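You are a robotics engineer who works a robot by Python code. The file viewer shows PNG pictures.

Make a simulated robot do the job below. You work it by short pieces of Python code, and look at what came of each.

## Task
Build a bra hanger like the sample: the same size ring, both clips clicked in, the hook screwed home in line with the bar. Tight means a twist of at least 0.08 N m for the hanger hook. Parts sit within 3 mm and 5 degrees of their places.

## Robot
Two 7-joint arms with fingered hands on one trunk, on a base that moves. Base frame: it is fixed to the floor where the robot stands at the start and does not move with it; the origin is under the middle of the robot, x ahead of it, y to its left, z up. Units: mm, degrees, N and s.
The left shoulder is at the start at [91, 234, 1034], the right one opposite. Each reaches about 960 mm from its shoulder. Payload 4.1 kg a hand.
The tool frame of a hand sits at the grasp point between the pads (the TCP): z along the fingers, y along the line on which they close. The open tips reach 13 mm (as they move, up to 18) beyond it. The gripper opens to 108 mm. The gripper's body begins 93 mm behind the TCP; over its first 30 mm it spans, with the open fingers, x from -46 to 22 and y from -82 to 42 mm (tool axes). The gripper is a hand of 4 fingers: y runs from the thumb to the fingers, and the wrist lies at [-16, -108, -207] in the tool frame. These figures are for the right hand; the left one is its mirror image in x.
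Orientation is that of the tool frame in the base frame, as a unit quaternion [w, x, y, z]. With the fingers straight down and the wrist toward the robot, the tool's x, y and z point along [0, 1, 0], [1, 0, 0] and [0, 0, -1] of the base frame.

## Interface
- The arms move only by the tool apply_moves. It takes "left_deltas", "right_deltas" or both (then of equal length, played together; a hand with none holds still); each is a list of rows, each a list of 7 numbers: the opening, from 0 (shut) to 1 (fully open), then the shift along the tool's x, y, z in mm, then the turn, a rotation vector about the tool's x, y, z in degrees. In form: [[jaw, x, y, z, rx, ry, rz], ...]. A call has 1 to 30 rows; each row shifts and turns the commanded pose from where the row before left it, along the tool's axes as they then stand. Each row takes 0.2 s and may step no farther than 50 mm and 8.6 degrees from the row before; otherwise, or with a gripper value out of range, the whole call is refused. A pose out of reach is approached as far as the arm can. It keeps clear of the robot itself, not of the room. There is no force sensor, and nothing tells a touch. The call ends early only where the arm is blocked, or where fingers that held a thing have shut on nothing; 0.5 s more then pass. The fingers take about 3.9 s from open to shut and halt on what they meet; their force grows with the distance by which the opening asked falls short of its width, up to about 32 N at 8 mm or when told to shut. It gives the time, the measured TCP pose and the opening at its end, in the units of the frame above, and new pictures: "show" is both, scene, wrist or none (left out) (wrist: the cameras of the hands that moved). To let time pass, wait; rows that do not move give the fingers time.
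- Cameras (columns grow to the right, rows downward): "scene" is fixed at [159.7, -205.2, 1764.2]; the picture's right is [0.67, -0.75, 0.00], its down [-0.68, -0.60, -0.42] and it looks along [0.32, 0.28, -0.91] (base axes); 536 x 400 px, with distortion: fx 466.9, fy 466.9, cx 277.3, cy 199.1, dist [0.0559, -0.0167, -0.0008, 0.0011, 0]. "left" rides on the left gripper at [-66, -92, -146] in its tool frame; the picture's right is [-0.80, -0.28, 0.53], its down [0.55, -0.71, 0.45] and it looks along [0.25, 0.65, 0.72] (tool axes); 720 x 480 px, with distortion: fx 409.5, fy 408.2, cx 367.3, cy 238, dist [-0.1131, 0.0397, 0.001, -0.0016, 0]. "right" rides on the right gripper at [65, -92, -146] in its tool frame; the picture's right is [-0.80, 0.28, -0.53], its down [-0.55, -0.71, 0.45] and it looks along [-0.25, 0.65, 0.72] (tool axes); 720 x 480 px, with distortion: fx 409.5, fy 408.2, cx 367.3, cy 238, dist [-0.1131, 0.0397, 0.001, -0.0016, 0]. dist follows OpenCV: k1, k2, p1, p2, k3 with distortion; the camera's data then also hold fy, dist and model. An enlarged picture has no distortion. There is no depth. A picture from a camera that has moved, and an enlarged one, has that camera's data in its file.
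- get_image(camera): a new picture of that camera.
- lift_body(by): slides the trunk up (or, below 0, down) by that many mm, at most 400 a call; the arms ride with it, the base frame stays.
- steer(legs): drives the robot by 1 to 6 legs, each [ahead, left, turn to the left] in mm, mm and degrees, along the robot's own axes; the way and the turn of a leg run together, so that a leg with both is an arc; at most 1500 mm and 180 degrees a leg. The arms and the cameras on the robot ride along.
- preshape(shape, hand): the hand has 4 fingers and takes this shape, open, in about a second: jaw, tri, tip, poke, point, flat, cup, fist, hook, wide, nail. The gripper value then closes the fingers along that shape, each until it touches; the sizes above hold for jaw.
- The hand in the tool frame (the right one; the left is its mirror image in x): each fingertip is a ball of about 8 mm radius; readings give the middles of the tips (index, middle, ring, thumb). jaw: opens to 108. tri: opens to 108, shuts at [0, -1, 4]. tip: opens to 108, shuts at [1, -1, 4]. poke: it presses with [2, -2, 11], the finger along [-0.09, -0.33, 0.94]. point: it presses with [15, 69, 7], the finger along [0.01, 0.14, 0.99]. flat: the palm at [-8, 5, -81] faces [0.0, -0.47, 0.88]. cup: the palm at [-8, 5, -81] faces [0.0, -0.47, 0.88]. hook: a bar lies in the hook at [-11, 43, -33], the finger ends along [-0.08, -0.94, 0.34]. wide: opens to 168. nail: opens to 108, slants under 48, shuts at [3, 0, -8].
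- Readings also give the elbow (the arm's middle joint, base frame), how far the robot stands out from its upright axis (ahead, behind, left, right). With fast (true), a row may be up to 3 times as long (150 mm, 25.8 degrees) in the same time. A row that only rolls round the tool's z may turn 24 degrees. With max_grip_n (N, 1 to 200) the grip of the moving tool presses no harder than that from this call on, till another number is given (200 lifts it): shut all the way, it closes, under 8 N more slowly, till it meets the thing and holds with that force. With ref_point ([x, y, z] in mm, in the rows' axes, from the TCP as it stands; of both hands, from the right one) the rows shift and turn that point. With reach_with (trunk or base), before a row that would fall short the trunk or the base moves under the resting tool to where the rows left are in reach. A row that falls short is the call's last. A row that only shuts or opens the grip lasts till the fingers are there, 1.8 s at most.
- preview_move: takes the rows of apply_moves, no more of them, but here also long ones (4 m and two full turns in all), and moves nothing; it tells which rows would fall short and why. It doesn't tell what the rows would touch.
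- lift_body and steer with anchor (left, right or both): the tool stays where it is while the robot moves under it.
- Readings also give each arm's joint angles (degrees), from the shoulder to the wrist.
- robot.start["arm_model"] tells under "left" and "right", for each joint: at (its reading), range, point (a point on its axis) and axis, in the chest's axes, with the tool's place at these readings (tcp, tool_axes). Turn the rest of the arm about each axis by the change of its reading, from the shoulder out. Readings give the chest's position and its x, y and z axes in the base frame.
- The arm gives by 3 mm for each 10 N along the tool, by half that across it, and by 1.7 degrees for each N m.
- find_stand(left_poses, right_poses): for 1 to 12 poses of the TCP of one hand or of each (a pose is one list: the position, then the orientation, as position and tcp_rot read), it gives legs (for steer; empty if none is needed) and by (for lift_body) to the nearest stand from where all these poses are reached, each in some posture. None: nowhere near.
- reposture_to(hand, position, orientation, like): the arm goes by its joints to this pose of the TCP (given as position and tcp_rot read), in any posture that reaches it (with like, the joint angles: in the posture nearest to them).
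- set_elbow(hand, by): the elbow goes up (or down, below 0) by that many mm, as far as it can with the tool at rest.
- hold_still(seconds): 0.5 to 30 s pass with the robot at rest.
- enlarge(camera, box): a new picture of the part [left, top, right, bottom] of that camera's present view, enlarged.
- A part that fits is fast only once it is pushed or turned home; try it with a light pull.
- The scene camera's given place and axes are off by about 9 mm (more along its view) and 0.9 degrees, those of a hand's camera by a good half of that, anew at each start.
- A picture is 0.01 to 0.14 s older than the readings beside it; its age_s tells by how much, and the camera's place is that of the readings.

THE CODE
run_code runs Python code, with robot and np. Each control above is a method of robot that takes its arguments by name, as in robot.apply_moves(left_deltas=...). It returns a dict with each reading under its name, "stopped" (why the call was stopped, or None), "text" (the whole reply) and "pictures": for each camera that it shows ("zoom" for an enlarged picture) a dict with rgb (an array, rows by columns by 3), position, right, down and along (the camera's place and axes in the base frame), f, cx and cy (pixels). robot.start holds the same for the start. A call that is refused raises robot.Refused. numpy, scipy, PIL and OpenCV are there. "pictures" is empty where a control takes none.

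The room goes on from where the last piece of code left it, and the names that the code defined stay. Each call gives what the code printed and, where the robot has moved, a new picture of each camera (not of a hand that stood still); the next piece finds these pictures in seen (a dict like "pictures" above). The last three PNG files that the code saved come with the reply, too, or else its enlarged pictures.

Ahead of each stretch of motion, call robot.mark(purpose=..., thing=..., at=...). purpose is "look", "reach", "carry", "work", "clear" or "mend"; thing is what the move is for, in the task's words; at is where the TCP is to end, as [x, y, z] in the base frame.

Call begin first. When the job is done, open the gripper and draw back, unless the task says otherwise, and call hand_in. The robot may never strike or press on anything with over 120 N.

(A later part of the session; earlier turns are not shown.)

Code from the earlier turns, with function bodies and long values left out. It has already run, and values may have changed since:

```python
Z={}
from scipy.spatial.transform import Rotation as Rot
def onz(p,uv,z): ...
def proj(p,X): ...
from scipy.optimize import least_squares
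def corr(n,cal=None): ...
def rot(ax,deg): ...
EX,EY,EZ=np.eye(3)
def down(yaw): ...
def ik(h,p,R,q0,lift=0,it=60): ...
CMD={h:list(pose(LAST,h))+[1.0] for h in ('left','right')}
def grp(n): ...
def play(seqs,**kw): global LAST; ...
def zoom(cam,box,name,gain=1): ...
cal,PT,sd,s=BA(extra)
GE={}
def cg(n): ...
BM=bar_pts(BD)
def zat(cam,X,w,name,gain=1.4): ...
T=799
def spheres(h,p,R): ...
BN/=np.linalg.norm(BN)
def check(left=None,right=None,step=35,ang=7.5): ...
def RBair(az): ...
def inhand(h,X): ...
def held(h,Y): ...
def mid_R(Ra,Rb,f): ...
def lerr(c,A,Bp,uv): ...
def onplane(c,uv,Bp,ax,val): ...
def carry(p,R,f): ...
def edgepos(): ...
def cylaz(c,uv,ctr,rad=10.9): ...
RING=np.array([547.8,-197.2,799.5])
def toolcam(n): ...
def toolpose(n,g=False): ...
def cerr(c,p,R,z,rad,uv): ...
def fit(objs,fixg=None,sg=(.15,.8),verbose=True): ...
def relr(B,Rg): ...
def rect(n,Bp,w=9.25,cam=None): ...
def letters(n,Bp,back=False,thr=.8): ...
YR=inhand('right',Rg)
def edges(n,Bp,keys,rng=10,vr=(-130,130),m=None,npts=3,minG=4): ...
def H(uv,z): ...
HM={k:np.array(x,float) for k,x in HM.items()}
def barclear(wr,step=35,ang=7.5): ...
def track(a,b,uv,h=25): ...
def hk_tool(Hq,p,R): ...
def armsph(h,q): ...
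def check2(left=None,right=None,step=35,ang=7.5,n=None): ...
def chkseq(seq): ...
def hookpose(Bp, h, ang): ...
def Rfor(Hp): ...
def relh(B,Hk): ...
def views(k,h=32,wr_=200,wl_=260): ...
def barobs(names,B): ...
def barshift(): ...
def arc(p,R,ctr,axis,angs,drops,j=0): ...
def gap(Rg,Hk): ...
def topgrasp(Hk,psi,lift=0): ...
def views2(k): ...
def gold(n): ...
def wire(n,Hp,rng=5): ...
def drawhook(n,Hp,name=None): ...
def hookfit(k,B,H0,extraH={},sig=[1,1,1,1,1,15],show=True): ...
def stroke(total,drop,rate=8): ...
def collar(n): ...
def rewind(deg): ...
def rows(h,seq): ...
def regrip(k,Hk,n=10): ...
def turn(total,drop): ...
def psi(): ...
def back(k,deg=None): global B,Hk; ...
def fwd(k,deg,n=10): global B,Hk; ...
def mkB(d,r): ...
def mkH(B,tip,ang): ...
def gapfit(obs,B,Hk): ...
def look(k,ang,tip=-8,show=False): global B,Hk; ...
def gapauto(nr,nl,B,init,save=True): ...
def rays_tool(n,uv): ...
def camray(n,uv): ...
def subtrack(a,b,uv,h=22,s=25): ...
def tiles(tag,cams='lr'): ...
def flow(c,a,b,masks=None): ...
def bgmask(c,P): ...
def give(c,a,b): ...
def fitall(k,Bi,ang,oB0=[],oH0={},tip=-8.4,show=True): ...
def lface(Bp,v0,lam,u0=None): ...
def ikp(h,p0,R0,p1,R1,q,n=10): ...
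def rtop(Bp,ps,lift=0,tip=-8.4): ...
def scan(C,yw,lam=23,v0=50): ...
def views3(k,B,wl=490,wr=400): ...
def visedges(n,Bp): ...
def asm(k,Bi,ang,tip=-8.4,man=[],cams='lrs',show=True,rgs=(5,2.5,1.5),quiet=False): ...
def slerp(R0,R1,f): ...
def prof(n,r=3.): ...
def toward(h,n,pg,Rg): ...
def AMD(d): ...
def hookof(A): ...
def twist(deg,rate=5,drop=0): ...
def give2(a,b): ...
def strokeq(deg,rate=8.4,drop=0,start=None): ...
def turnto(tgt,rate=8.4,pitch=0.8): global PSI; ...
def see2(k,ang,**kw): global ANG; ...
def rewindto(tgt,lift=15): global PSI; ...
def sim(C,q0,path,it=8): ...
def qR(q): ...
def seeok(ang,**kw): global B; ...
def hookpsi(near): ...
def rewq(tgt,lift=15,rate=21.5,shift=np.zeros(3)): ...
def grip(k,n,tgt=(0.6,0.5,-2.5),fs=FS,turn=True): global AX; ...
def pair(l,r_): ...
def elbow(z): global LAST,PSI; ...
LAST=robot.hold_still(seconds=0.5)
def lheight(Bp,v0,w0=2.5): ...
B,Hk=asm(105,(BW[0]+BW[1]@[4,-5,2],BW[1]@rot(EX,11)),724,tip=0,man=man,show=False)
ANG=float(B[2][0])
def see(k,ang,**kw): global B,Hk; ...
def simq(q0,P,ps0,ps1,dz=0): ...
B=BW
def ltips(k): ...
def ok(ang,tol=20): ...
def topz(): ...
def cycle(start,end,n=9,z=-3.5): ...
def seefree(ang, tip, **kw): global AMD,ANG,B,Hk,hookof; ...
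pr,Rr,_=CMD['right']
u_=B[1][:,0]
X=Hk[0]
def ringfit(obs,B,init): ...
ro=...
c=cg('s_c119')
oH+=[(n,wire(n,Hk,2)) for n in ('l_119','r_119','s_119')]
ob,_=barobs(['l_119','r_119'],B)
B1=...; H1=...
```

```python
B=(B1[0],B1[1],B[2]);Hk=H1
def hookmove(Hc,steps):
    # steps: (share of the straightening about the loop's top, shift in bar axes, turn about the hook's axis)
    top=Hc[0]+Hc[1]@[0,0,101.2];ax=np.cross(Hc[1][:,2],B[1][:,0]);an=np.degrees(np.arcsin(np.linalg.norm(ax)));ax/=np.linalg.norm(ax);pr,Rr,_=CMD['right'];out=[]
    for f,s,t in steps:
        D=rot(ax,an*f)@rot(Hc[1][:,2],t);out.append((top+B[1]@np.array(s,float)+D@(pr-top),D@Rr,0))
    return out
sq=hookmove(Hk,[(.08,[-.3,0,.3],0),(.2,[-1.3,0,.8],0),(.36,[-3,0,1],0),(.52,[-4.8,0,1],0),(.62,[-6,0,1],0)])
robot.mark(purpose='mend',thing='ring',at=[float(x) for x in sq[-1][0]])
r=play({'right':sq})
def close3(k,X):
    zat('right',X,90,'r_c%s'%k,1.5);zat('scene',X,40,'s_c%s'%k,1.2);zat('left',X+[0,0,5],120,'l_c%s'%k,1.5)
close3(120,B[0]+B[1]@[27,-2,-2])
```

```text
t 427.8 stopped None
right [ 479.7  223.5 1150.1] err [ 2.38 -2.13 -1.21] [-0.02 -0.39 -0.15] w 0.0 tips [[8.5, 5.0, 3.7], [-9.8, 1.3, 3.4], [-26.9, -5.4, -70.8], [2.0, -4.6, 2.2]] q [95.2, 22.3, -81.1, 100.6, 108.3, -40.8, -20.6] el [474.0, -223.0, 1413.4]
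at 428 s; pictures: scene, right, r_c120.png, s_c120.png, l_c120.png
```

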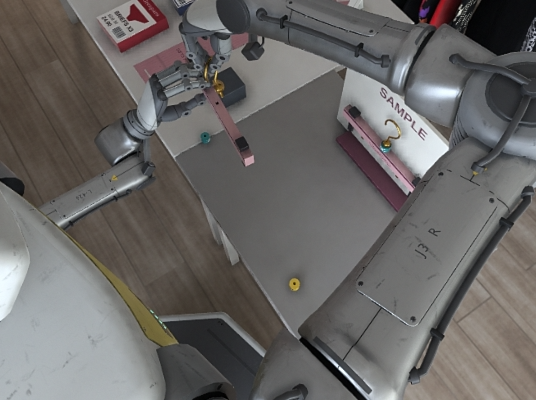

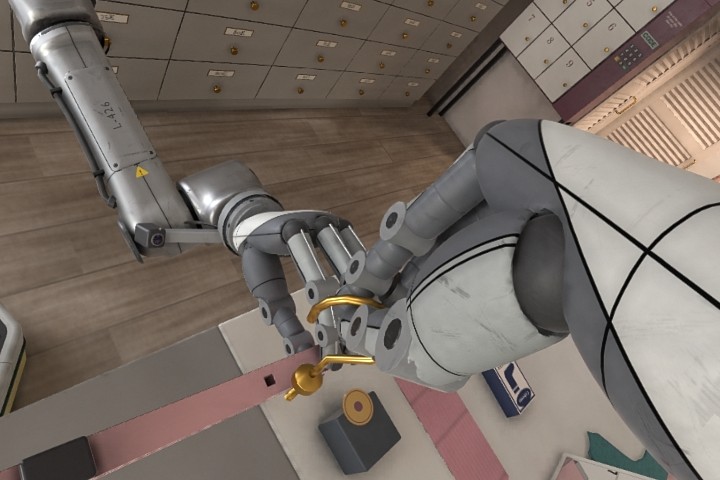

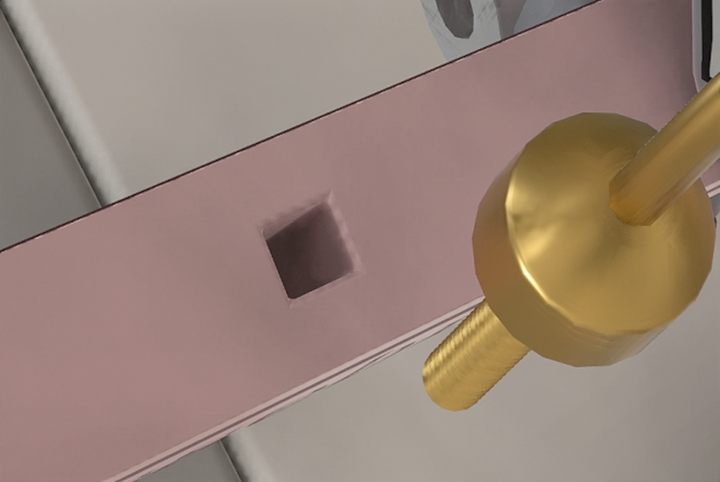

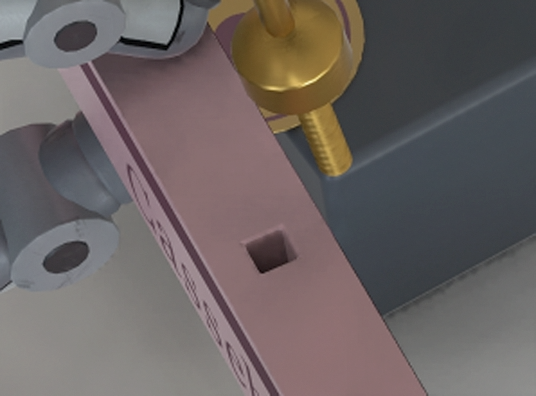

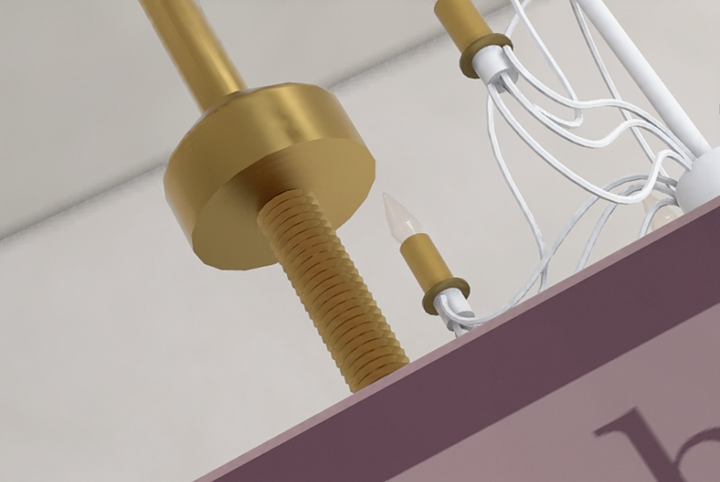

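```python
zoom('scene',[175,115,235,160],'s_121',1.2)
zoom('scene',[130,60,450,360],'s_121w',1.2)
zoom('right',[220,260,440,420],'r_121',1.5)
print(onz(corr('s_121'),(270,200),T+8))
Z['l_121']=robot.enlarge(camera='left',box=[330,60,570,260])['pictures']['zoom']
for k in (44,45,46,47,48,52):
    if 'r_%d'%k in Z: p,R=toolpose('r_%d'%k);print(k,p,R.T.round(2).tolist())
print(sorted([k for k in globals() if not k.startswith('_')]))
```

```text
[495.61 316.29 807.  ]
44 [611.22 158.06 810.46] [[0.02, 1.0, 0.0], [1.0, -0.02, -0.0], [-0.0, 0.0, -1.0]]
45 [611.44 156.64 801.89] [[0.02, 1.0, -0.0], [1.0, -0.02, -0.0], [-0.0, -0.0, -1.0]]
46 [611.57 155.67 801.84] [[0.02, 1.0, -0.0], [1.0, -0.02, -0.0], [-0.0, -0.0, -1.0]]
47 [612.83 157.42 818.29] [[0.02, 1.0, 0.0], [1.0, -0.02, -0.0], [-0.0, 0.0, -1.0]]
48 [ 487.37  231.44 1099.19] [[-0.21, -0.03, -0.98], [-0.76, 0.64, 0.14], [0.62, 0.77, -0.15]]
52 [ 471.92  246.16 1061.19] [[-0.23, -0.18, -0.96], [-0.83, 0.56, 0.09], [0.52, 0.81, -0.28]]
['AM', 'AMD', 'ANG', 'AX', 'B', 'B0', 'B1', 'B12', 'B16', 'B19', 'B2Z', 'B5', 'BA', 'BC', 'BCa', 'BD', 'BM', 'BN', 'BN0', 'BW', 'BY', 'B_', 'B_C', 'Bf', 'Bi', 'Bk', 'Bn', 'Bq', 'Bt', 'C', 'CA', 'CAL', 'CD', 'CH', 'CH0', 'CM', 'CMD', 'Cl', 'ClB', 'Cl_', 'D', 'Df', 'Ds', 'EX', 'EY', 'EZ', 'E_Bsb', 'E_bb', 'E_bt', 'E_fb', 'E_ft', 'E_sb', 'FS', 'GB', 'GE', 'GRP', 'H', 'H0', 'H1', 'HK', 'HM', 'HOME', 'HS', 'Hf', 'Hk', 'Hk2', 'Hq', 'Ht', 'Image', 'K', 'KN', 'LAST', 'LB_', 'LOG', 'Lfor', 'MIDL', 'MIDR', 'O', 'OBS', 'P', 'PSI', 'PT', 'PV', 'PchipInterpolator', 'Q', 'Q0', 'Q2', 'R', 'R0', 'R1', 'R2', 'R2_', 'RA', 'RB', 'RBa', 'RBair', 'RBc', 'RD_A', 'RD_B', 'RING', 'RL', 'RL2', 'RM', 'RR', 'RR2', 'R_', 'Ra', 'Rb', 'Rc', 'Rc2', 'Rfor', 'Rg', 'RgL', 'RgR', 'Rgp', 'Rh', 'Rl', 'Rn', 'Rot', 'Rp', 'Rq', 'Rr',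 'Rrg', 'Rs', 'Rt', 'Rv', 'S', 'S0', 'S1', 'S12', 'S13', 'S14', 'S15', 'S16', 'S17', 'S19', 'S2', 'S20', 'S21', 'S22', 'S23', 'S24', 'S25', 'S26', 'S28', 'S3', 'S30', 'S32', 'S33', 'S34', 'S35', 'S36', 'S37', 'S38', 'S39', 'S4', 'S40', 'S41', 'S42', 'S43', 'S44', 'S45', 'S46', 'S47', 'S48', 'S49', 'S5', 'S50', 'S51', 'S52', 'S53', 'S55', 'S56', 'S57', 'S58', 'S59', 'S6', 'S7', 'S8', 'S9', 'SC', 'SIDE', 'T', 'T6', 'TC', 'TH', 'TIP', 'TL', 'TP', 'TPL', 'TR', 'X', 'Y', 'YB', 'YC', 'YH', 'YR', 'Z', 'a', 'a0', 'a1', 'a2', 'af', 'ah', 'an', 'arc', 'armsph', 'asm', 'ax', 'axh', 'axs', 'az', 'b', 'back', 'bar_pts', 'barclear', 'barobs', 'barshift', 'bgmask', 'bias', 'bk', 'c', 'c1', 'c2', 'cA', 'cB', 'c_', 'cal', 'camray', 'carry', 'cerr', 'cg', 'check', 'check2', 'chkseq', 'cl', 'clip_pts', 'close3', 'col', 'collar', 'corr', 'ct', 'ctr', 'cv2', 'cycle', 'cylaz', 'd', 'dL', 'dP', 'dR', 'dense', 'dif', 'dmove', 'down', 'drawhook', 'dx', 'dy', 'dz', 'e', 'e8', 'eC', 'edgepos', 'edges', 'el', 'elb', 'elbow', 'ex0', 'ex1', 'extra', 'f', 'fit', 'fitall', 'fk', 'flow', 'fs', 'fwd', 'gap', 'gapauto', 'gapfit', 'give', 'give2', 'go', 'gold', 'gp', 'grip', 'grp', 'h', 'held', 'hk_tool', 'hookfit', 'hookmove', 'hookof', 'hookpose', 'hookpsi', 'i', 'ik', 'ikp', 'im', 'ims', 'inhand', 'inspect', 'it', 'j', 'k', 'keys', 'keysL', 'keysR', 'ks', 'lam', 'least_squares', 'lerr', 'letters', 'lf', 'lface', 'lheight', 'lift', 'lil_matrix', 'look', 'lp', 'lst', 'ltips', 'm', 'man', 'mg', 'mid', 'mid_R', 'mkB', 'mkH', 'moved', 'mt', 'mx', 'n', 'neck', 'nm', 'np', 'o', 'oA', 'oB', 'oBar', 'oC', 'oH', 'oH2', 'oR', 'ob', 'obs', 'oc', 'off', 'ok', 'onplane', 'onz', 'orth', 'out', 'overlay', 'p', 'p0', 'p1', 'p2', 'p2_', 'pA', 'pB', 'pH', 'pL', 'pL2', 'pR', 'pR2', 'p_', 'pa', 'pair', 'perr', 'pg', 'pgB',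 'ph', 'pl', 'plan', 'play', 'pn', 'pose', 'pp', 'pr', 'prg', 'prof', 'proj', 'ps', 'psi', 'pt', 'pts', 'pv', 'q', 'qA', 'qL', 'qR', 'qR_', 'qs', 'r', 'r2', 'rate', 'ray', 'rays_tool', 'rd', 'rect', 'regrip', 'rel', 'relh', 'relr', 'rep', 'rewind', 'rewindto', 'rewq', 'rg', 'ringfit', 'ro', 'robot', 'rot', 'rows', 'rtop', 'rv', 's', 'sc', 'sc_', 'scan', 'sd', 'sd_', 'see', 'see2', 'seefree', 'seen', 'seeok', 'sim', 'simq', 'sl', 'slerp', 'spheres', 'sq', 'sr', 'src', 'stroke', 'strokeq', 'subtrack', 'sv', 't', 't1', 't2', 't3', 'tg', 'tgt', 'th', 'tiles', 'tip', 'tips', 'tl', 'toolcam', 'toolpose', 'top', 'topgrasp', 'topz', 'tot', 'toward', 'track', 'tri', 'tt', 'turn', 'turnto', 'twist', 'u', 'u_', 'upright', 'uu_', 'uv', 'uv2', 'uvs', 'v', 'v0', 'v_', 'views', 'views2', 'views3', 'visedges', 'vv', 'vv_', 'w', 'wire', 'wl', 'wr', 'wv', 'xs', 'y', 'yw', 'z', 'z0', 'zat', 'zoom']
at 428 s; pictures: s_121.png, s_121w.png, r_121.png
```

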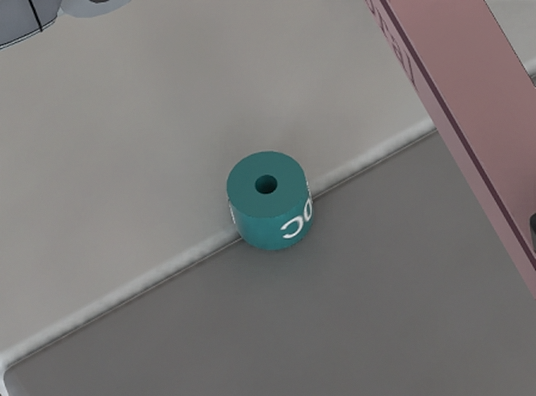

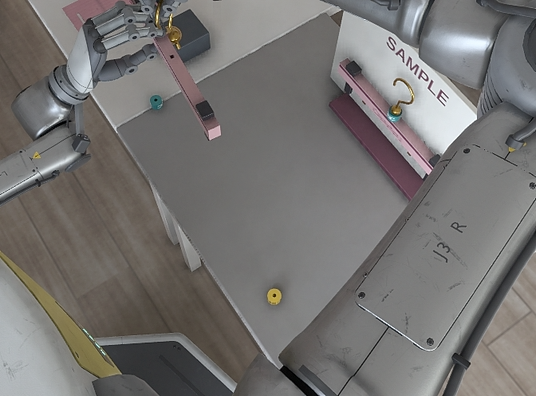

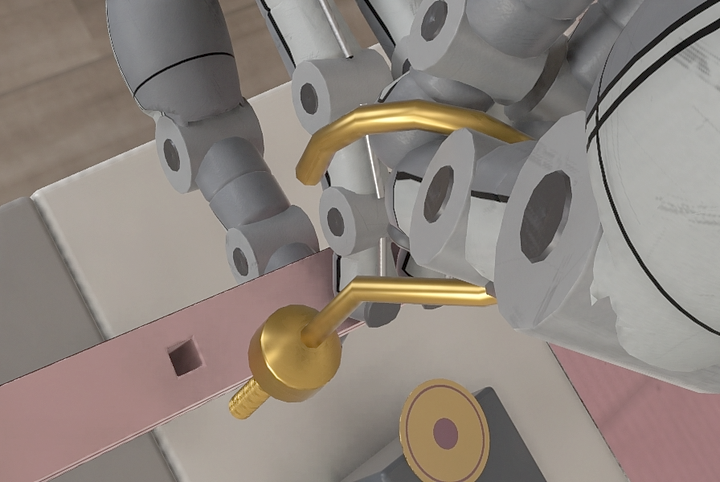

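```python
oH=[('r_121',{'end':(308,177),'elb':(356,290),'cone':(312,338),'tip':(240,410)}),('r_c120',{'tip':(450,382),'cone':(634,202)}),('s_c120',{'tip':(335,165),'cone':(278,28)}),('l_c120',{'c0':(287,210)})]
(H1,)=fit([(HM,None,Hk,oH,[20]*6)],verbose=False);(H1,)=fit([(HM,None,H1,oH+[(n,wire(n,H1,2)) for n in ('r_121','l_121')],[20]*6)]);relh(B,H1);Hk=H1
p,R=toolpose('r_121',True);YH=(R.T@(Hk[0]-p),R.T@Hk[1]);print('tip',YH[0],'axis',YH[1][:,2],'open',YH[1][:,0],'top',YH[0]+YH[1]@[0,0,101.2])
print(T,PT['bL'],PT['bR'],BN)
def lean(ps,th,be=0): return down(ps)@rot(EY,-th)@rot(EX,-be)
print(lean(0,30).T,lean(0,0,25).T)
```

```text
resid r_121 end [-0.42 -0.52]
  resid r_121 elb [ 0.64 -0.1 ]
  resid s_c120 tip [0.18 0.72]
  groups {'l[336.3 273.4 948.5]': array([ 0.03, -0.08,  0.15, -1.71,  0.59,  0.31]), 'r[ 452.2  104.5 1287.1]': array([ 0.02, -0.1 ,  0.06,  0.15, -0.64, -0.43])}
hook tip (up,left,front) [  7.49   3.29 -13.19] lean left,front [-0.68  7.47] open side angle 130.7
tip [ -9.58 -16.84  90.44] axis [ 0.1   0.18 -0.98] open [ 1.   -0.02  0.1 ] top [ 0.29  1.28 -8.64]
799 [757.94 113.41 799.11] [ 672.74 -215.1   798.93] [ 0.97 -0.25  0.  ]
[[ 0.    0.87 -0.5 ]
 [ 1.    0.    0.  ]
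 [ 0.   -0.5  -0.87]] [[ 0.    1.    0.  ]
 [ 0.91  0.    0.42]
 [ 0.42  0.   -0.91]]
at 428 s; pictures: none, as the robot has not moved
```

```python
p,R=toolpose('l_121',True);YB=(R.T@(B[0]-p),R.T@B[1]);LWORK=[CMD['left'][0].copy(),CMD['left'][1].copy()]
def bez(P,f):
    P=[np.array(x,float) for x in P]
    while len(P)>1: P=[a+f*(b-a) for a,b in zip(P,P[1:])]
    return P[0]
def path(h,ctrl,R1,fs,j=None,g=lambda f:f):
    p0,R0,j0=CMD[h];return [(bez([p0]+list(ctrl),f),slerp(R0,R1,g(f)),j0 if j is None else j) for f in fs]
def naive(h,sq):
    q=np.array(LAST[h+'_joint angles'],float);p0,R0,_=CMD[h];out=[]
    for p,R,_ in sq:
        for f in (.5,1): q,e,mg,el=ik(h,p0+f*(p-p0),slerp(R0,R,f),q,330,it=3)
        p0,R0=p,R;out.append((q.copy(),e,mg,el))
    return out
def chk(seq):
    n=max(len(s) for s in seq.values());seq={h:seq.get(h,[tuple(CMD[h])]*n) for h in ('left','right')};Q={h:naive(h,seq[h]) for h in seq};out=[]
    for k in range(n):
        S={}
        for h in seq:
            c,rd=spheres(h,*seq[h][k][:2]);c2,r2=armsph(h,Q[h][k][0]);S[h]=(np.vstack([c,c2]),np.r_[rd,r2])
        Dm=np.linalg.norm(S['left'][0][:,None]-S['right'][0][None],axis=2)-S['left'][1][:,None]-S['right'][1][None]
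        p,R,_=seq['left'][k];bp=p+R@YB[0]+np.array([[0,v_,0] for v_ in range(-125,126,10)]+[[u_,s*108,0] for u_ in (-42,-28,14) for s in (1,-1)])@(R@YB[1]).T
        c,rd=S['right'];db=np.linalg.norm(c[:,None]-bp[None],axis=2)-rd[:,None]-13
        al=(PT['bL']-PT['bR']);Lb=np.linalg.norm(al);sv=(c-PT['bR'])@al/Lb
        bd=(np.sqrt(((c-PT['bR'])@BN)**2+np.maximum(0,np.maximum(-sv,sv-Lb))**2+np.maximum(0,c[:,2]-1052)**2)-rd).min()
        out.append([Dm.min(),db.min(),Q['right'][k][2] if Q['right'][k][1]<.02 else -99,Q['right'][k][0][5],Q['left'][k][2],bd,(c[2:,2]-rd[2:]).min()-T])
    print('hands / right-bar / right margin / q6 / left margin / board / table');print(np.array(out).T.round().astype(int))
    for h in seq: print(h,Q[h][-1][0].round(),Q[h][-1][3].round())
    rw={h:np.array(rows(h,seq[h])) for h in seq};print('max step',[(np.linalg.norm(x[:,1:4],axis=1).max().round(1),np.linalg.norm(x[:,4:],axis=1).max().round(1)) for x in rw.values()])
    print(robot.preview_move(**{h+'_deltas':rows(h,seq[h]) for h in seq})['text'].split('\nleft fingertips')[0])
fs=prof(21,4);pr=CMD['right'][0];pl=CMD['left'][0]
Rlay=lean(-20,0,25);PH=np.array([598,78,T+103.])
sr=path('right',[pr+[70,-20,15],PH+[0,0,130],PH],Rlay,fs)
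fl=np.r_[0,prof(12,4),np.ones(8)];sl=path('left',[pl+[-25,60,0],pl+[-15,190,20]],CMD['left'][1],fl)
chk({'left':sl,'right':sr})
```

```text
hands / right-bar / right margin / q6 / left margin / board / table
[[  63   65   71   83  100  120  146  174  205  241  274  300  313  301  288  277  264  251  242  236  234]
 [  89   91   93   95   99  100  105  117  134  155  171  164  153  137  122  109   99   93   92   94   92]
 [  43   41   38   35   33   31   30   29   28   28   29   30   32   33   28   24   20   17   14   13   13]
 [ -40  -36  -31  -25  -28  -35  -41  -48  -54  -60  -66  -72  -77  -82  -87  -91  -95  -98 -101 -102 -102]
 [  41   42   42   43   44   45   46   47   48   49   49   50   50   50   50   50   50   50   50   50   50]
 [ 287  283  277  269  258  242  223  204  186  169  153  139  127  119  114  111  110  110  110  110  110]
 [ 359  359  358  355  349  341  331  319  305  290  273  255  235  215  194  173  151  128  112  101   95]]
left [-16.  35.   1.  88.   6.  61.  38.] [  -3.  454. 1035.]
right [  50.    6.  -90.   82.   -7. -102.  114.] [ 375. -204. 1095.]
max step [(np.float64(25.7), np.float64(0.0)), (np.float64(22.3), np.float64(7.3))]
every row is in reach
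at 428 s; pictures: scene
```

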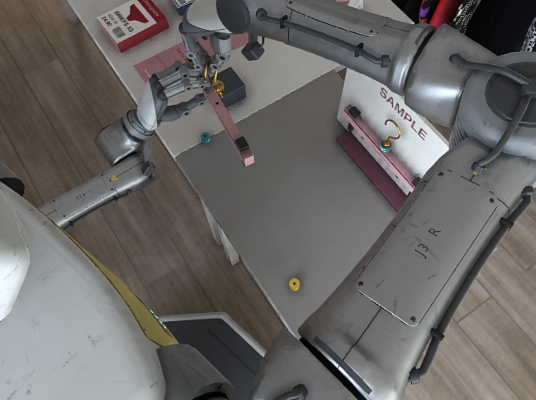

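```python
Rlay=lean(0,0,25);PH=np.array([595,90,T+103.])
sr=path('right',[pr+[70,-20,15],PH+[0,0,130],PH],Rlay,fs)
lay=[(bez([PH,PH+[-30,0,-5],PH+[-75,0,-40],PH+[-80,0,-80]],f),Rlay,0) for f in prof(8,3)]
chk({'left':sl+[sl[-1]]*8,'right':sr+lay})
pv=robot.preview_move(left_deltas=rows('left',sl+[sl[-1]]*8),right_deltas=rows('right',sr+lay))['text'];assert 'every row' in pv
robot.mark(purpose='mend',thing='hook',at=[float(x) for x in lay[-1][0]])
r=play({'left':sl,'right':sr})
def hookonly(k,H0,man=[],rgs=(6,3,1.5)):
    ns=['r_%s'%k,'s_%s'%k];GE.pop(grp(ns[0]),None);H=H0
    if man: (H,)=fit([(HM,None,H,man,[20]*6)],verbose=False)
    for it,rg in enumerate(rgs):
        ob=[(n,wire(n,H,rg)) for n in ns];(H,)=fit([(HM,None,H,man+ob,[5]*6)],verbose=it==len(rgs)-1)
    p,R=toolpose(ns[0],True);print([len(o[1]) for o in ob],'tip',H[0],'top',H[0]+H[1]@[0,0,102.9],'axis',H[1][:,2],'open',H[1][:,0]);print('  in tool: tip',R.T@(H[0]-p),'top',R.T@(H[0]+H[1]@[0,0,101.2]-p),'axis',R.T@H[1][:,2],'open',R.T@H[1][:,0])
    for n in ns: drawhook(n,H,'ov_'+n[0])
    return H
zoom('right',[200,250,500,480],'r_122',1.5);zat('scene',PH-[0,0,50],100,'s_122',1.2)
```

```text
hands / right-bar / right margin / q6 / left margin / board / table
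[[ 63  65  71  83  99 118 142 168 198 232 263 289 308 321 322 313 302 290 281 275 272 273 275 278 273 270 269 267 267]
 [ 89  91  93  95  98 100 105 116 133 154 173 187 180 166 154 142 131 123 118 115 114 114 115 119 124 132 143 150 154]
 [ 43  42  40  37  34  33  32  31  30  30  30  30  32  33  36  39  37  34  32  31  30  30  29  28  27  27  28  28  29]
 [-40 -37 -32 -26 -25 -29 -35 -40 -45 -50 -55 -59 -63 -67 -71 -74 -78 -81 -83 -84 -85 -85 -86 -87 -88 -88 -87 -87 -86]
 [ 41  42  42  43  44  45  46  47  48  49  49  50  50  50  50  50  50  50  50  50  50  50  50  50  50  50  50  50  50]
 [287 283 276 267 257 245 227 209 190 173 157 143 131 122 116 112 110 110 110 111 112 117 127 144 160 174 184 188 189]
 [359 359 358 355 349 341 331 319 305 290 273 255 235 215 194 173 151 129 112 101  95  94  90  81  68  53  35  22  15]]
left [-16.  35.   1.  88.   6.  61.  38.] [  -3.  454. 1035.]
right [ 37.  10. -94.  85. -26. -86. 108.] [ 309. -253. 1035.]
max step [(np.float64(25.7), np.float64(0.0)), (np.float64(22.1), np.float64(6.2))]
every row is in reach
t 432.8 stopped None
left [ 484.   458.9 1056.6] err [ 1.33  0.58 -1.15] [-0.14 -0.17  0.  ] w 22.7 tips [[-8.4, 17.7, 1.3], [9.5, 18.5, 2.5], [27.5, 19.2, -0.4], [0.6, -17.3, 2.2]] q [-15.7, 34.4, 0.3, 87.5, 6.3, 62.2, 37.8] el [-4.8, 451.3, 1039.4]
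right [596.5  87.6 900.7] err [ 1.5 -2.4 -1.3] [-0.05 -0.16 -0.51] w 0.0 tips [[8.5, 5.0, 3.7], [-9.8, 1.3, 3.4], [-26.9, -5.4, -70.8], [2.0, -4.6, 2.2]] q [43.0, 12.3, -84.6, 88.1, -19.9, -83.2, 99.5] el [345.2, -256.0, 1073.3]
at 433 s; pictures: scene, right, left, r_122.png, s_122.png
```

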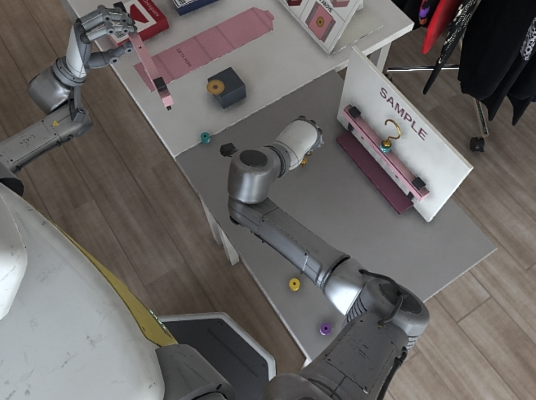

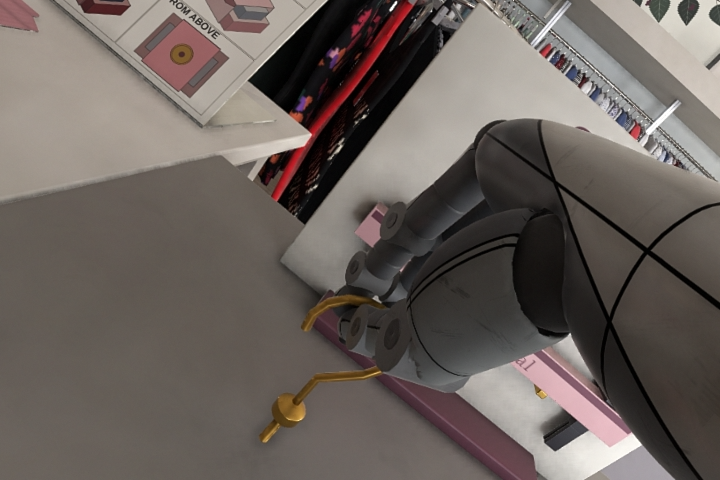

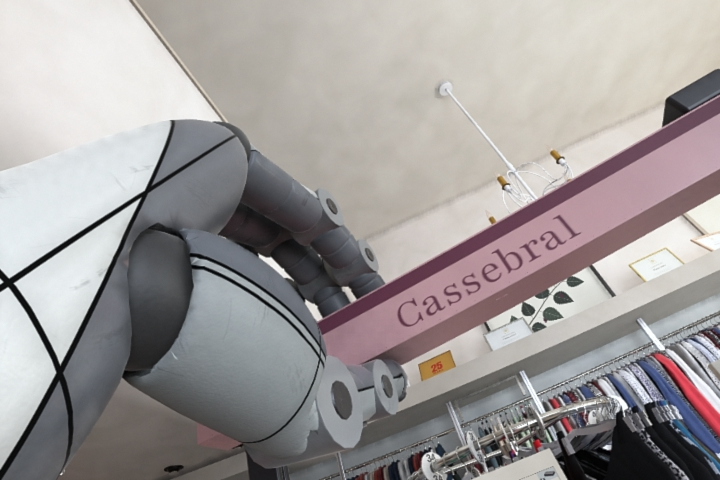

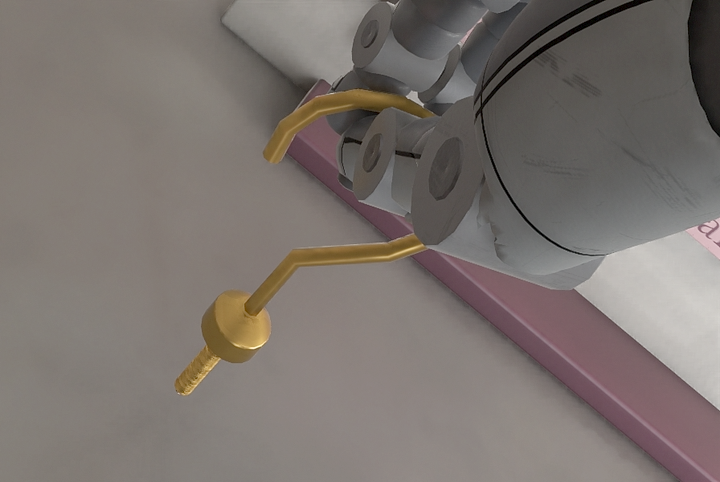

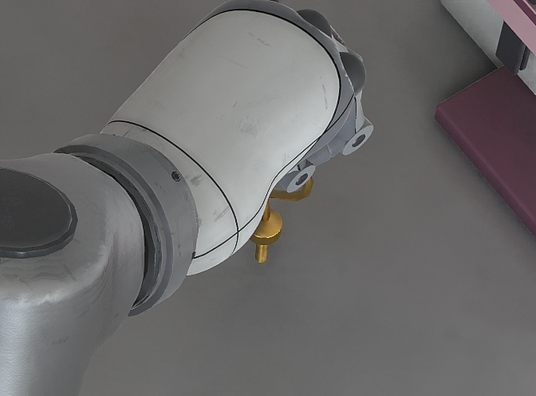

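```python
p,R=toolpose('r_122');H0=(p+R@YH[0],R@YH[1])
Hk=hookonly(122,H0,[('r_122',{'end':(272,156),'elb':(296,257),'cone':(252,309),'tip':(183,388)}),('s_122',{'tip':(261,260),'elb':(268,196)})],rgs=(2,1.5))
```

```text
resid s_122 elb [ 0.02 -0.85]
  groups {'r[451.  155.3 995.7]': array([-0.09, -0.07,  0.  , -0.25,  0.46, -0.51])}
[6, 3] tip [590.34  85.35 807.73] top [593.5   88.21 910.54] axis [0.03 0.03 1.  ] open [ 0.07  1.   -0.03]
  in tool: tip [ -3.13 -44.24  82.81] top [-0.15  1.54 -7.39] axis [ 0.03  0.45 -0.89] open [1.   0.04 0.05]
at 433 s; pictures: ov_r.png, ov_s.png
```

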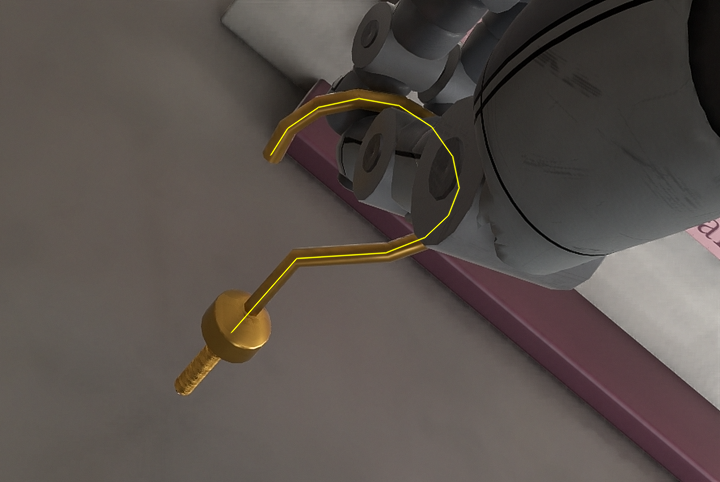

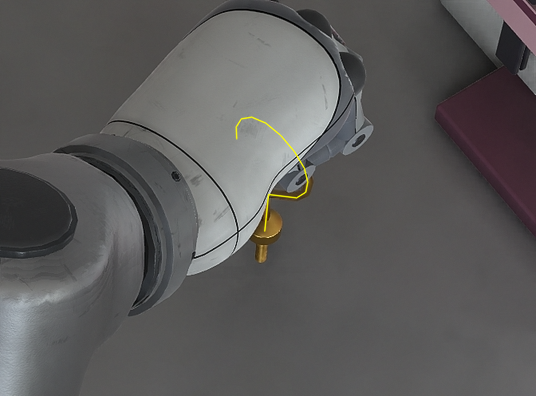

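```python
top=Hk[0]+Hk[1]@[0,0,102.9];tp=np.array([Hk[0][0],Hk[0][1],T+1.5]);pr,Rr,_=CMD['right']
sq=[(pr+[0,0,-4],Rr,0),(pr+[-2,-1,-10],Rr,0)]
for f in prof(10,3):
    e=np.radians(90-72*f);sq.append((pr+(tp+(98+2*f)*np.array([-np.cos(e),0,np.sin(e)])-top),Rr,0))
print(sq[-1][0]);r=play({'right':sq})
zoom('right',[200,220,560,460],'r_123',1.5);zat('scene',tp+[-50,0,10],100,'s_123',1.2)
```

```text
[496.73  87.14 822.86]
t 436.5 stopped None
right [497.6  86.2 822.5] err [ 0.87 -0.94 -0.36] [-0.01 -0.08 -0.33] w 0.0 tips [[8.5, 5.0, 3.7], [-9.6, 1.8, 3.3], [-26.9, -5.4, -70.8], [2.0, -4.6, 2.2]] q [33.7, 10.6, -93.7, 86.0, -29.4, -86.3, 107.6] el [290.1, -260.7, 1033.3]
at 436 s; pictures: scene, right, r_123.png, s_123.png
```

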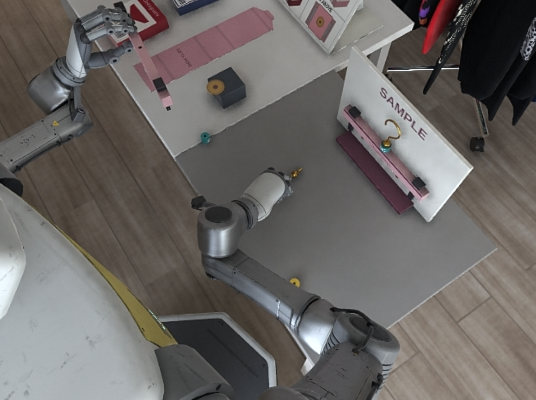

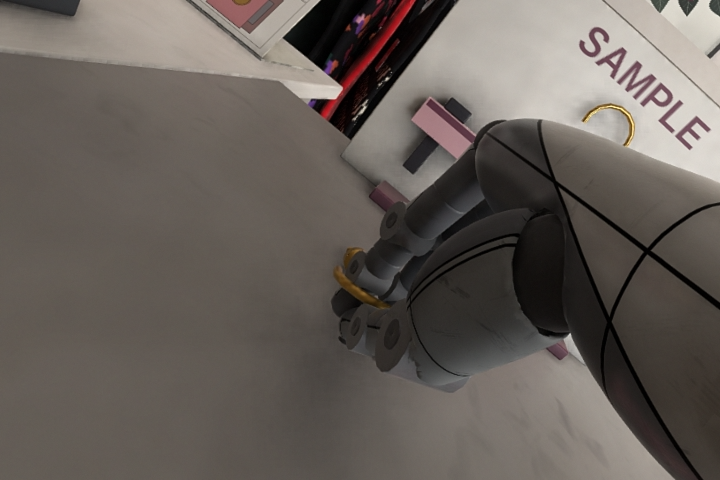

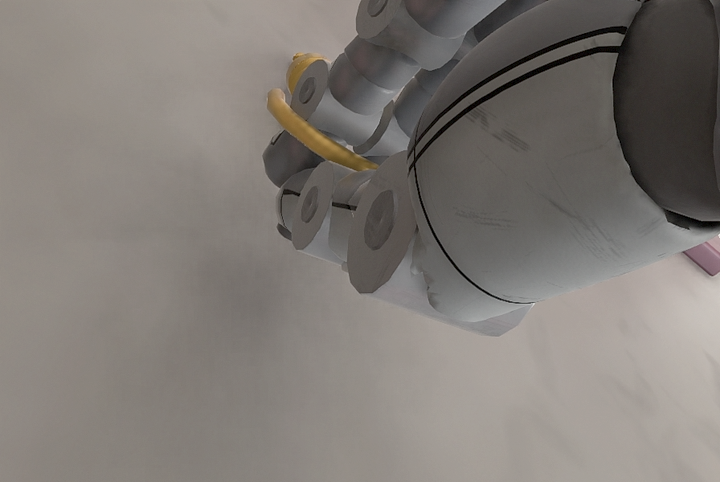

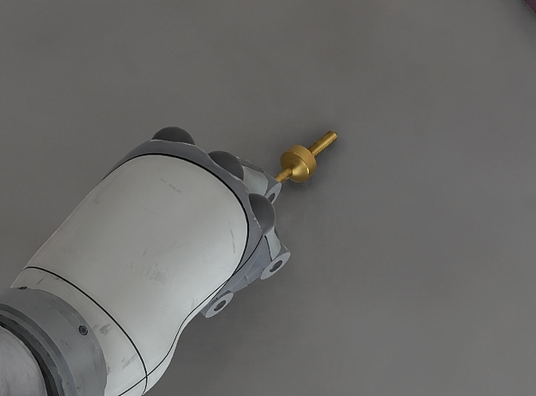

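```python
pr,Rr,_=CMD['right']
robot.mark(purpose='clear',thing='hook',at=[float(x) for x in pr+[0,0,40]])
r=play({'right':[(pr+[-5*f,0,-1*f],lean(0,0,25-19*f),j) for f,j in ((.1,.15),(.35,.3),(.65,.3),(.9,.3),(1,.3),(1,.3))]})
zoom('right',[200,220,560,460],'r_124',1.5);zat('scene',tp+[-60,0,10],100,'s_124',1.2)
```

```text
t 438.2 stopped None
right [494.3  85.1 820.3] err [ 2.57 -2.04 -1.56] [-0.23 -0.24 -0.34] w 31.5 tips [[10.0, 23.9, 4.2], [-9.1, 23.7, 3.8], [-27.1, -7.7, -60.1], [-1.6, -24.7, 2.9]] q [35.3, 11.5, -85.4, 92.9, -8.6, -85.6, 96.2] el [301.0, -260.4, 1040.4]
at 438 s; pictures: scene, right, r_124.png, s_124.png
```

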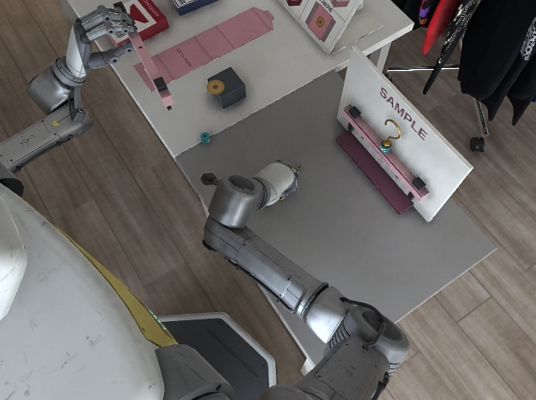

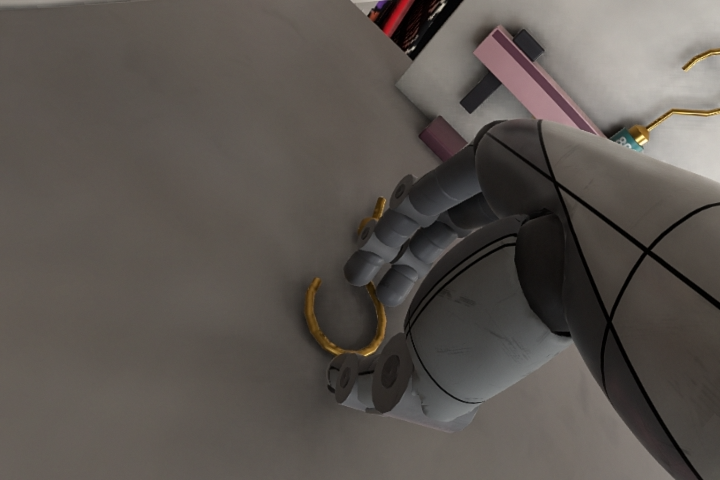

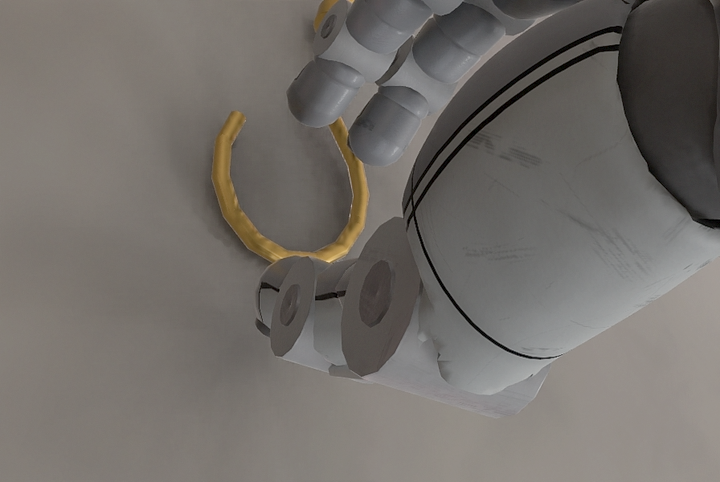

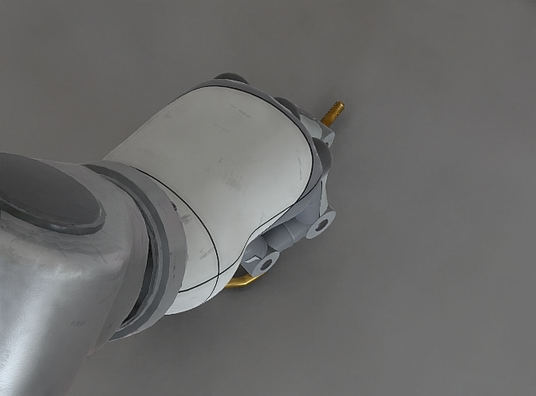

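```python
pr,Rr,_=CMD['right']
r=play({'right':[(pr+np.array([-8*min(1,2*f),14*f*f,55*f]),lean(14*f*f,0,6-3*f),0.3) for f in prof(5,2.5)]})
LAST=robot.preshape(shape='tip',hand='right');CMD['right'][2]=1;print(LAST['right_fingertips'],np.array(LAST['right_position'])-CMD['right'][0]);print(YR,RING if np.size(RING)<10 else '')
def ringpose(obs,p0,R0,sig=[10,10,10,.3,.3]):
    # p0: the ring's middle; obs: (picture, height along its axis, radius, pixels)
    def f(x):
        p=p0+x[:3];R=R0@Rot.from_rotvec(np.radians([x[3],x[4],0])).as_matrix()
        return np.r_[[cerr(cg(n),p+(x[5:8] if n[0]=='s' else 0),R,z,rad,w)/(.3 if n[0]=='s' else .15) for n,z,rad,ws in obs for w in ws],x[:5]/sig,x[5:]/1.]
    s=least_squares(f,np.zeros(8),loss='soft_l1');x=s.x;R=R0@Rot.from_rotvec(np.radians([x[3],x[4],0])).as_matrix()
    print('ring',p0+x[:3],'axis',R[:,2],'scene off',x[5:],'rms',np.sqrt((s.fun**2).mean()).round(2));return p0+x[:3],R
so=[('s_121',8,11,[(227,187),(238,162),(266,151),(295,161),(306,183),(296,206),(266,217),(238,208)]),('s_121',-8,11,[(243,238),(275,251),(303,241)])]
RG=ringpose(so,np.array([495.6,316.3,808.5]),np.eye(3),[10,10,1,.3,.3])
PIN=np.array([1,-1,4.]);R1=lean(100,60);P1=RG[0]+[0,0,1.5]-R1@PIN;Hv=P1-28*R1[:,2]+[0,0,16]
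pr=CMD['right'][0];sr=path('right',[pr+[-5,70,45],Hv+[-25,-45,50],Hv],R1,prof(17,4),0.45)
chk({'right':sr})
```

```text
t 439.7 stopped None
right [485.1  98.4 875.4] err [ 1.37 -2.74 -1.46] [-0.12 -0.04 -0.11] w 31.5 tips [[10.0, 23.9, 4.2], [-9.1, 23.7, 3.8], [-27.1, -7.7, -60.1], [-2.2, -24.5, 2.9]] q [40.6, 15.6, -84.2, 104.2, 0.2, -83.8, 84.8] el [337.2, -280.0, 1070.2]
[[1.3, 61.4, 3.2], [-9.6, -3.4, -47.4], [-27.1, -7.7, -60.1], [-6.7, -59.7, 1.9]] [ 1.47 -2.74 -1.56]
(array([ 4.41,  0.04, 15.59]), array([[ 0.68, -0.73, -0.01],
       [-0.73, -0.68,  0.01],
       [-0.01,  0.  , -1.  ]])) [ 547.8 -197.2  799.5]
ring [495.08 315.27 808.51] axis [0. 0. 1.] scene off [-0.01 -0.01  0.01] rms 0.87
hands / right-bar / right margin / q6 / left margin / board / table
[[285 279 270 260 251 235 218 203 191 177 161 147 136 127 121 119 118]
 [127 125 123 123 104  83  63  46  33  25  23  28  38  50  61  64  66]
 [ 30  30  30  31  32  31  29  27  25  23  21  19  17  16  14  14  13]
 [-85 -85 -85 -84 -83 -82 -80 -78 -76 -73 -70 -66 -62 -58 -55 -52 -51]
 [ 50  50  50  50  50  50  50  50  50  50  50  50  50  50  50  50  50]
 [206 210 216 225 236 233 230 229 229 231 235 240 245 251 255 258 259]
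 [ 87  90  94  98 100 100  99  97  93  87  81  74  66  58  50  42  39]]
left [-16.  35.   1.  88.   6.  61.  38.] [  -3.  455. 1036.]
right [  65.  -10. -123.   68.  -24.  -51.   57.] [ 384.  -95. 1149.]
max step [(np.float64(0.0), np.float64(0.0)), (np.float64(17.3), np.float64(7.2))]
every row is in reach
at 441 s; pictures: scene, right
```

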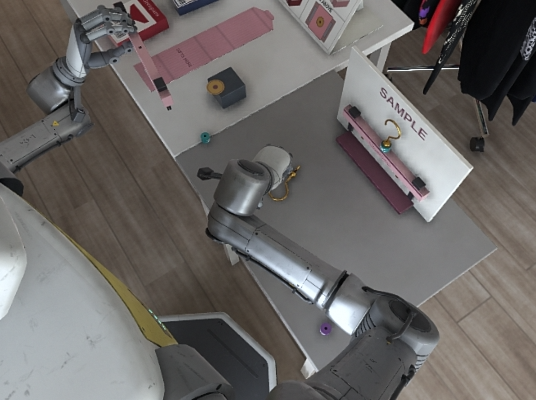

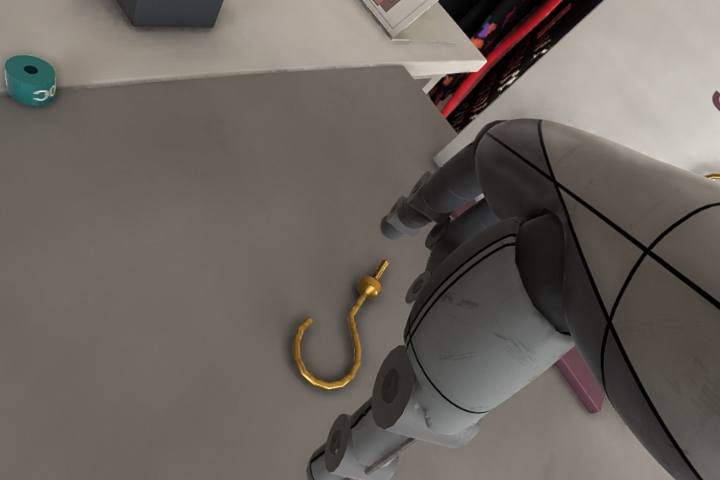

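```python
zoom('right',[0,35,120,115],'r_125',1.5)
zoom('right',[240,240,480,400],'r_126',1.5);zat('scene',np.array([535,88,805.]),80,'s_126',1.2)
sr=path('right',[pr+[-5,25,5],Hv+[-30,-120,25],Hv],R1,prof(17,4),0.45)
chk({'right':sr})
```

```text
hands / right-bar / right margin / q6 / left margin / board / table
[[287 285 282 279 278 274 262 251 236 218 201 183 164 145 131 122 118]
 [130 133 138 147 136 122 108  96  84  74  66  62  60  62  66  67  66]
 [ 30  31  32  33  34  35  34  33  31  29  27  24  21  19  16  15  14]
 [-85 -84 -83 -82 -81 -79 -78 -76 -74 -72 -69 -66 -63 -59 -55 -52 -51]
 [ 50  50  50  50  50  50  50  50  50  50  50  50  50  50  50  50  50]
 [205 208 213 220 229 239 237 232 228 226 226 229 234 242 249 255 258]
 [ 85  84  83  82  80  77  75  72  69  65  62  58  54  50  46  41  39]]
left [-16.  35.   1.  88.   6.  61.  38.] [  -3.  455. 1036.]
right [  64.   -9. -122.   68.  -25.  -51.   56.] [ 382.  -98. 1143.]
max step [(np.float64(0.0), np.float64(0.0)), (np.float64(23.1), np.float64(7.2))]
every row is in reach
at 441 s; pictures: scene, r_125.png, r_126.png, s_126.png
```

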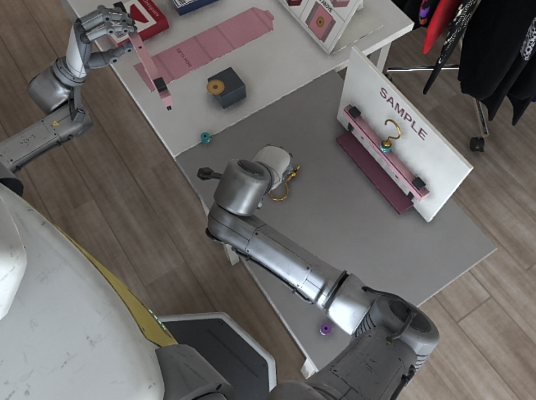

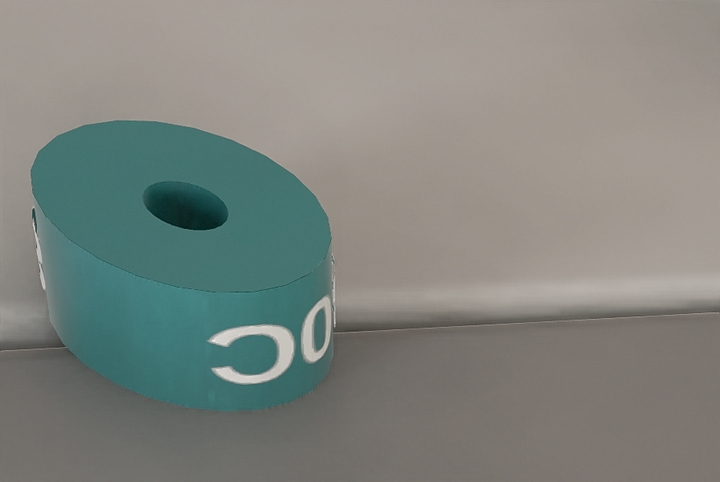

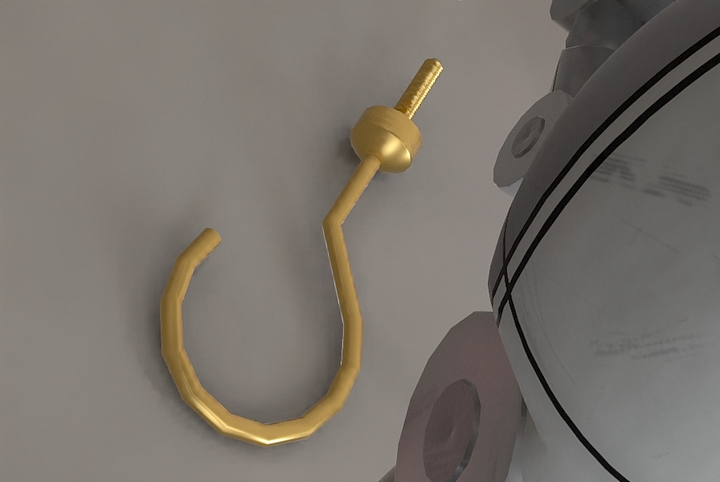

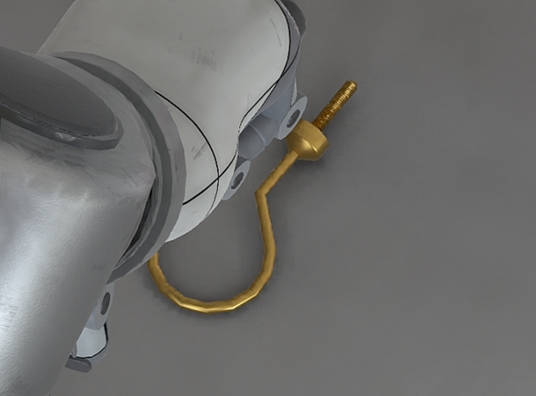

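```python
ro=[('r_125',8,11,[(31,173),(38,153),(58,134),(90,124),(125,120),(170,124),(215,136),(262,158),(303,188),(327,218),(330,248),(318,270),(280,287),(230,292),(180,287),(125,272),(80,245),(45,213)]),('r_125',-8,11,[(52,322),(85,365),(145,396),(225,411),(290,403),(326,378)])]
RG=ringpose(so+ro,RG[0],np.eye(3),[10,10,5,1,1])
def labelaz(n,uv,RG):
    c=cg(n);a=np.radians(np.arange(0,360.));N=np.c_[np.cos(a),np.sin(a),0*a]@RG[1].T;X=RG[0]+11*N;e=np.linalg.norm(proj(c,X)-uv,axis=1)+1e3*(((c['position']-X)*N).sum(1)<0);i=e.argmin();return N[i],e[i]
nl,e=labelaz('r_125',(317,330),RG);print(np.degrees(np.arctan2(nl[1],nl[0])),e)
x=np.array([0,1.,0]);z=np.array([-1.,0,0])
HT=hookonly(126,(np.array([585,85,808.]),np.stack([x,np.cross(z,x),z],1)),[('r_126',{'end':(212,236),'elb':(332,223),'cone':(372,163),'tip':(434,64)}),('s_126',{'tip':(351,85),'elb':(261,194),'cone':(292,156)})],rgs=(2.5,1.5))
```

```text
ring [495.76 315.77 809.33] axis [0.01 0.   1.  ] scene off [-0.76 -0.61 -0.57] rms 0.86
-64.00016302122727 0.9225554782853269
  resid s_126 tip [ 0.75 -0.69]
  resid s_126 cone [ 0.53 -0.4 ]
  resid s_126 ('k1', 'k2') [0.54]
  groups {'r[ 373.3  139.9 1018.1]': array([-0.03, -0.13, -0.13, -0.06,  0.61,  0.32])}
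[12, 9] tip [587.45  92.28 809.95] top [484.98  86.22 802.84] axis [-1.   -0.06 -0.07] open [-0.06  1.    0.01]
  in tool: tip [-30.2   94.34  70.91] top [-11.97  -5.19  72.78] axis [ 0.18 -0.98  0.02] open [ 0.98  0.18 -0.  ]
at 441 s; pictures: ov_r.png, ov_s.png
```

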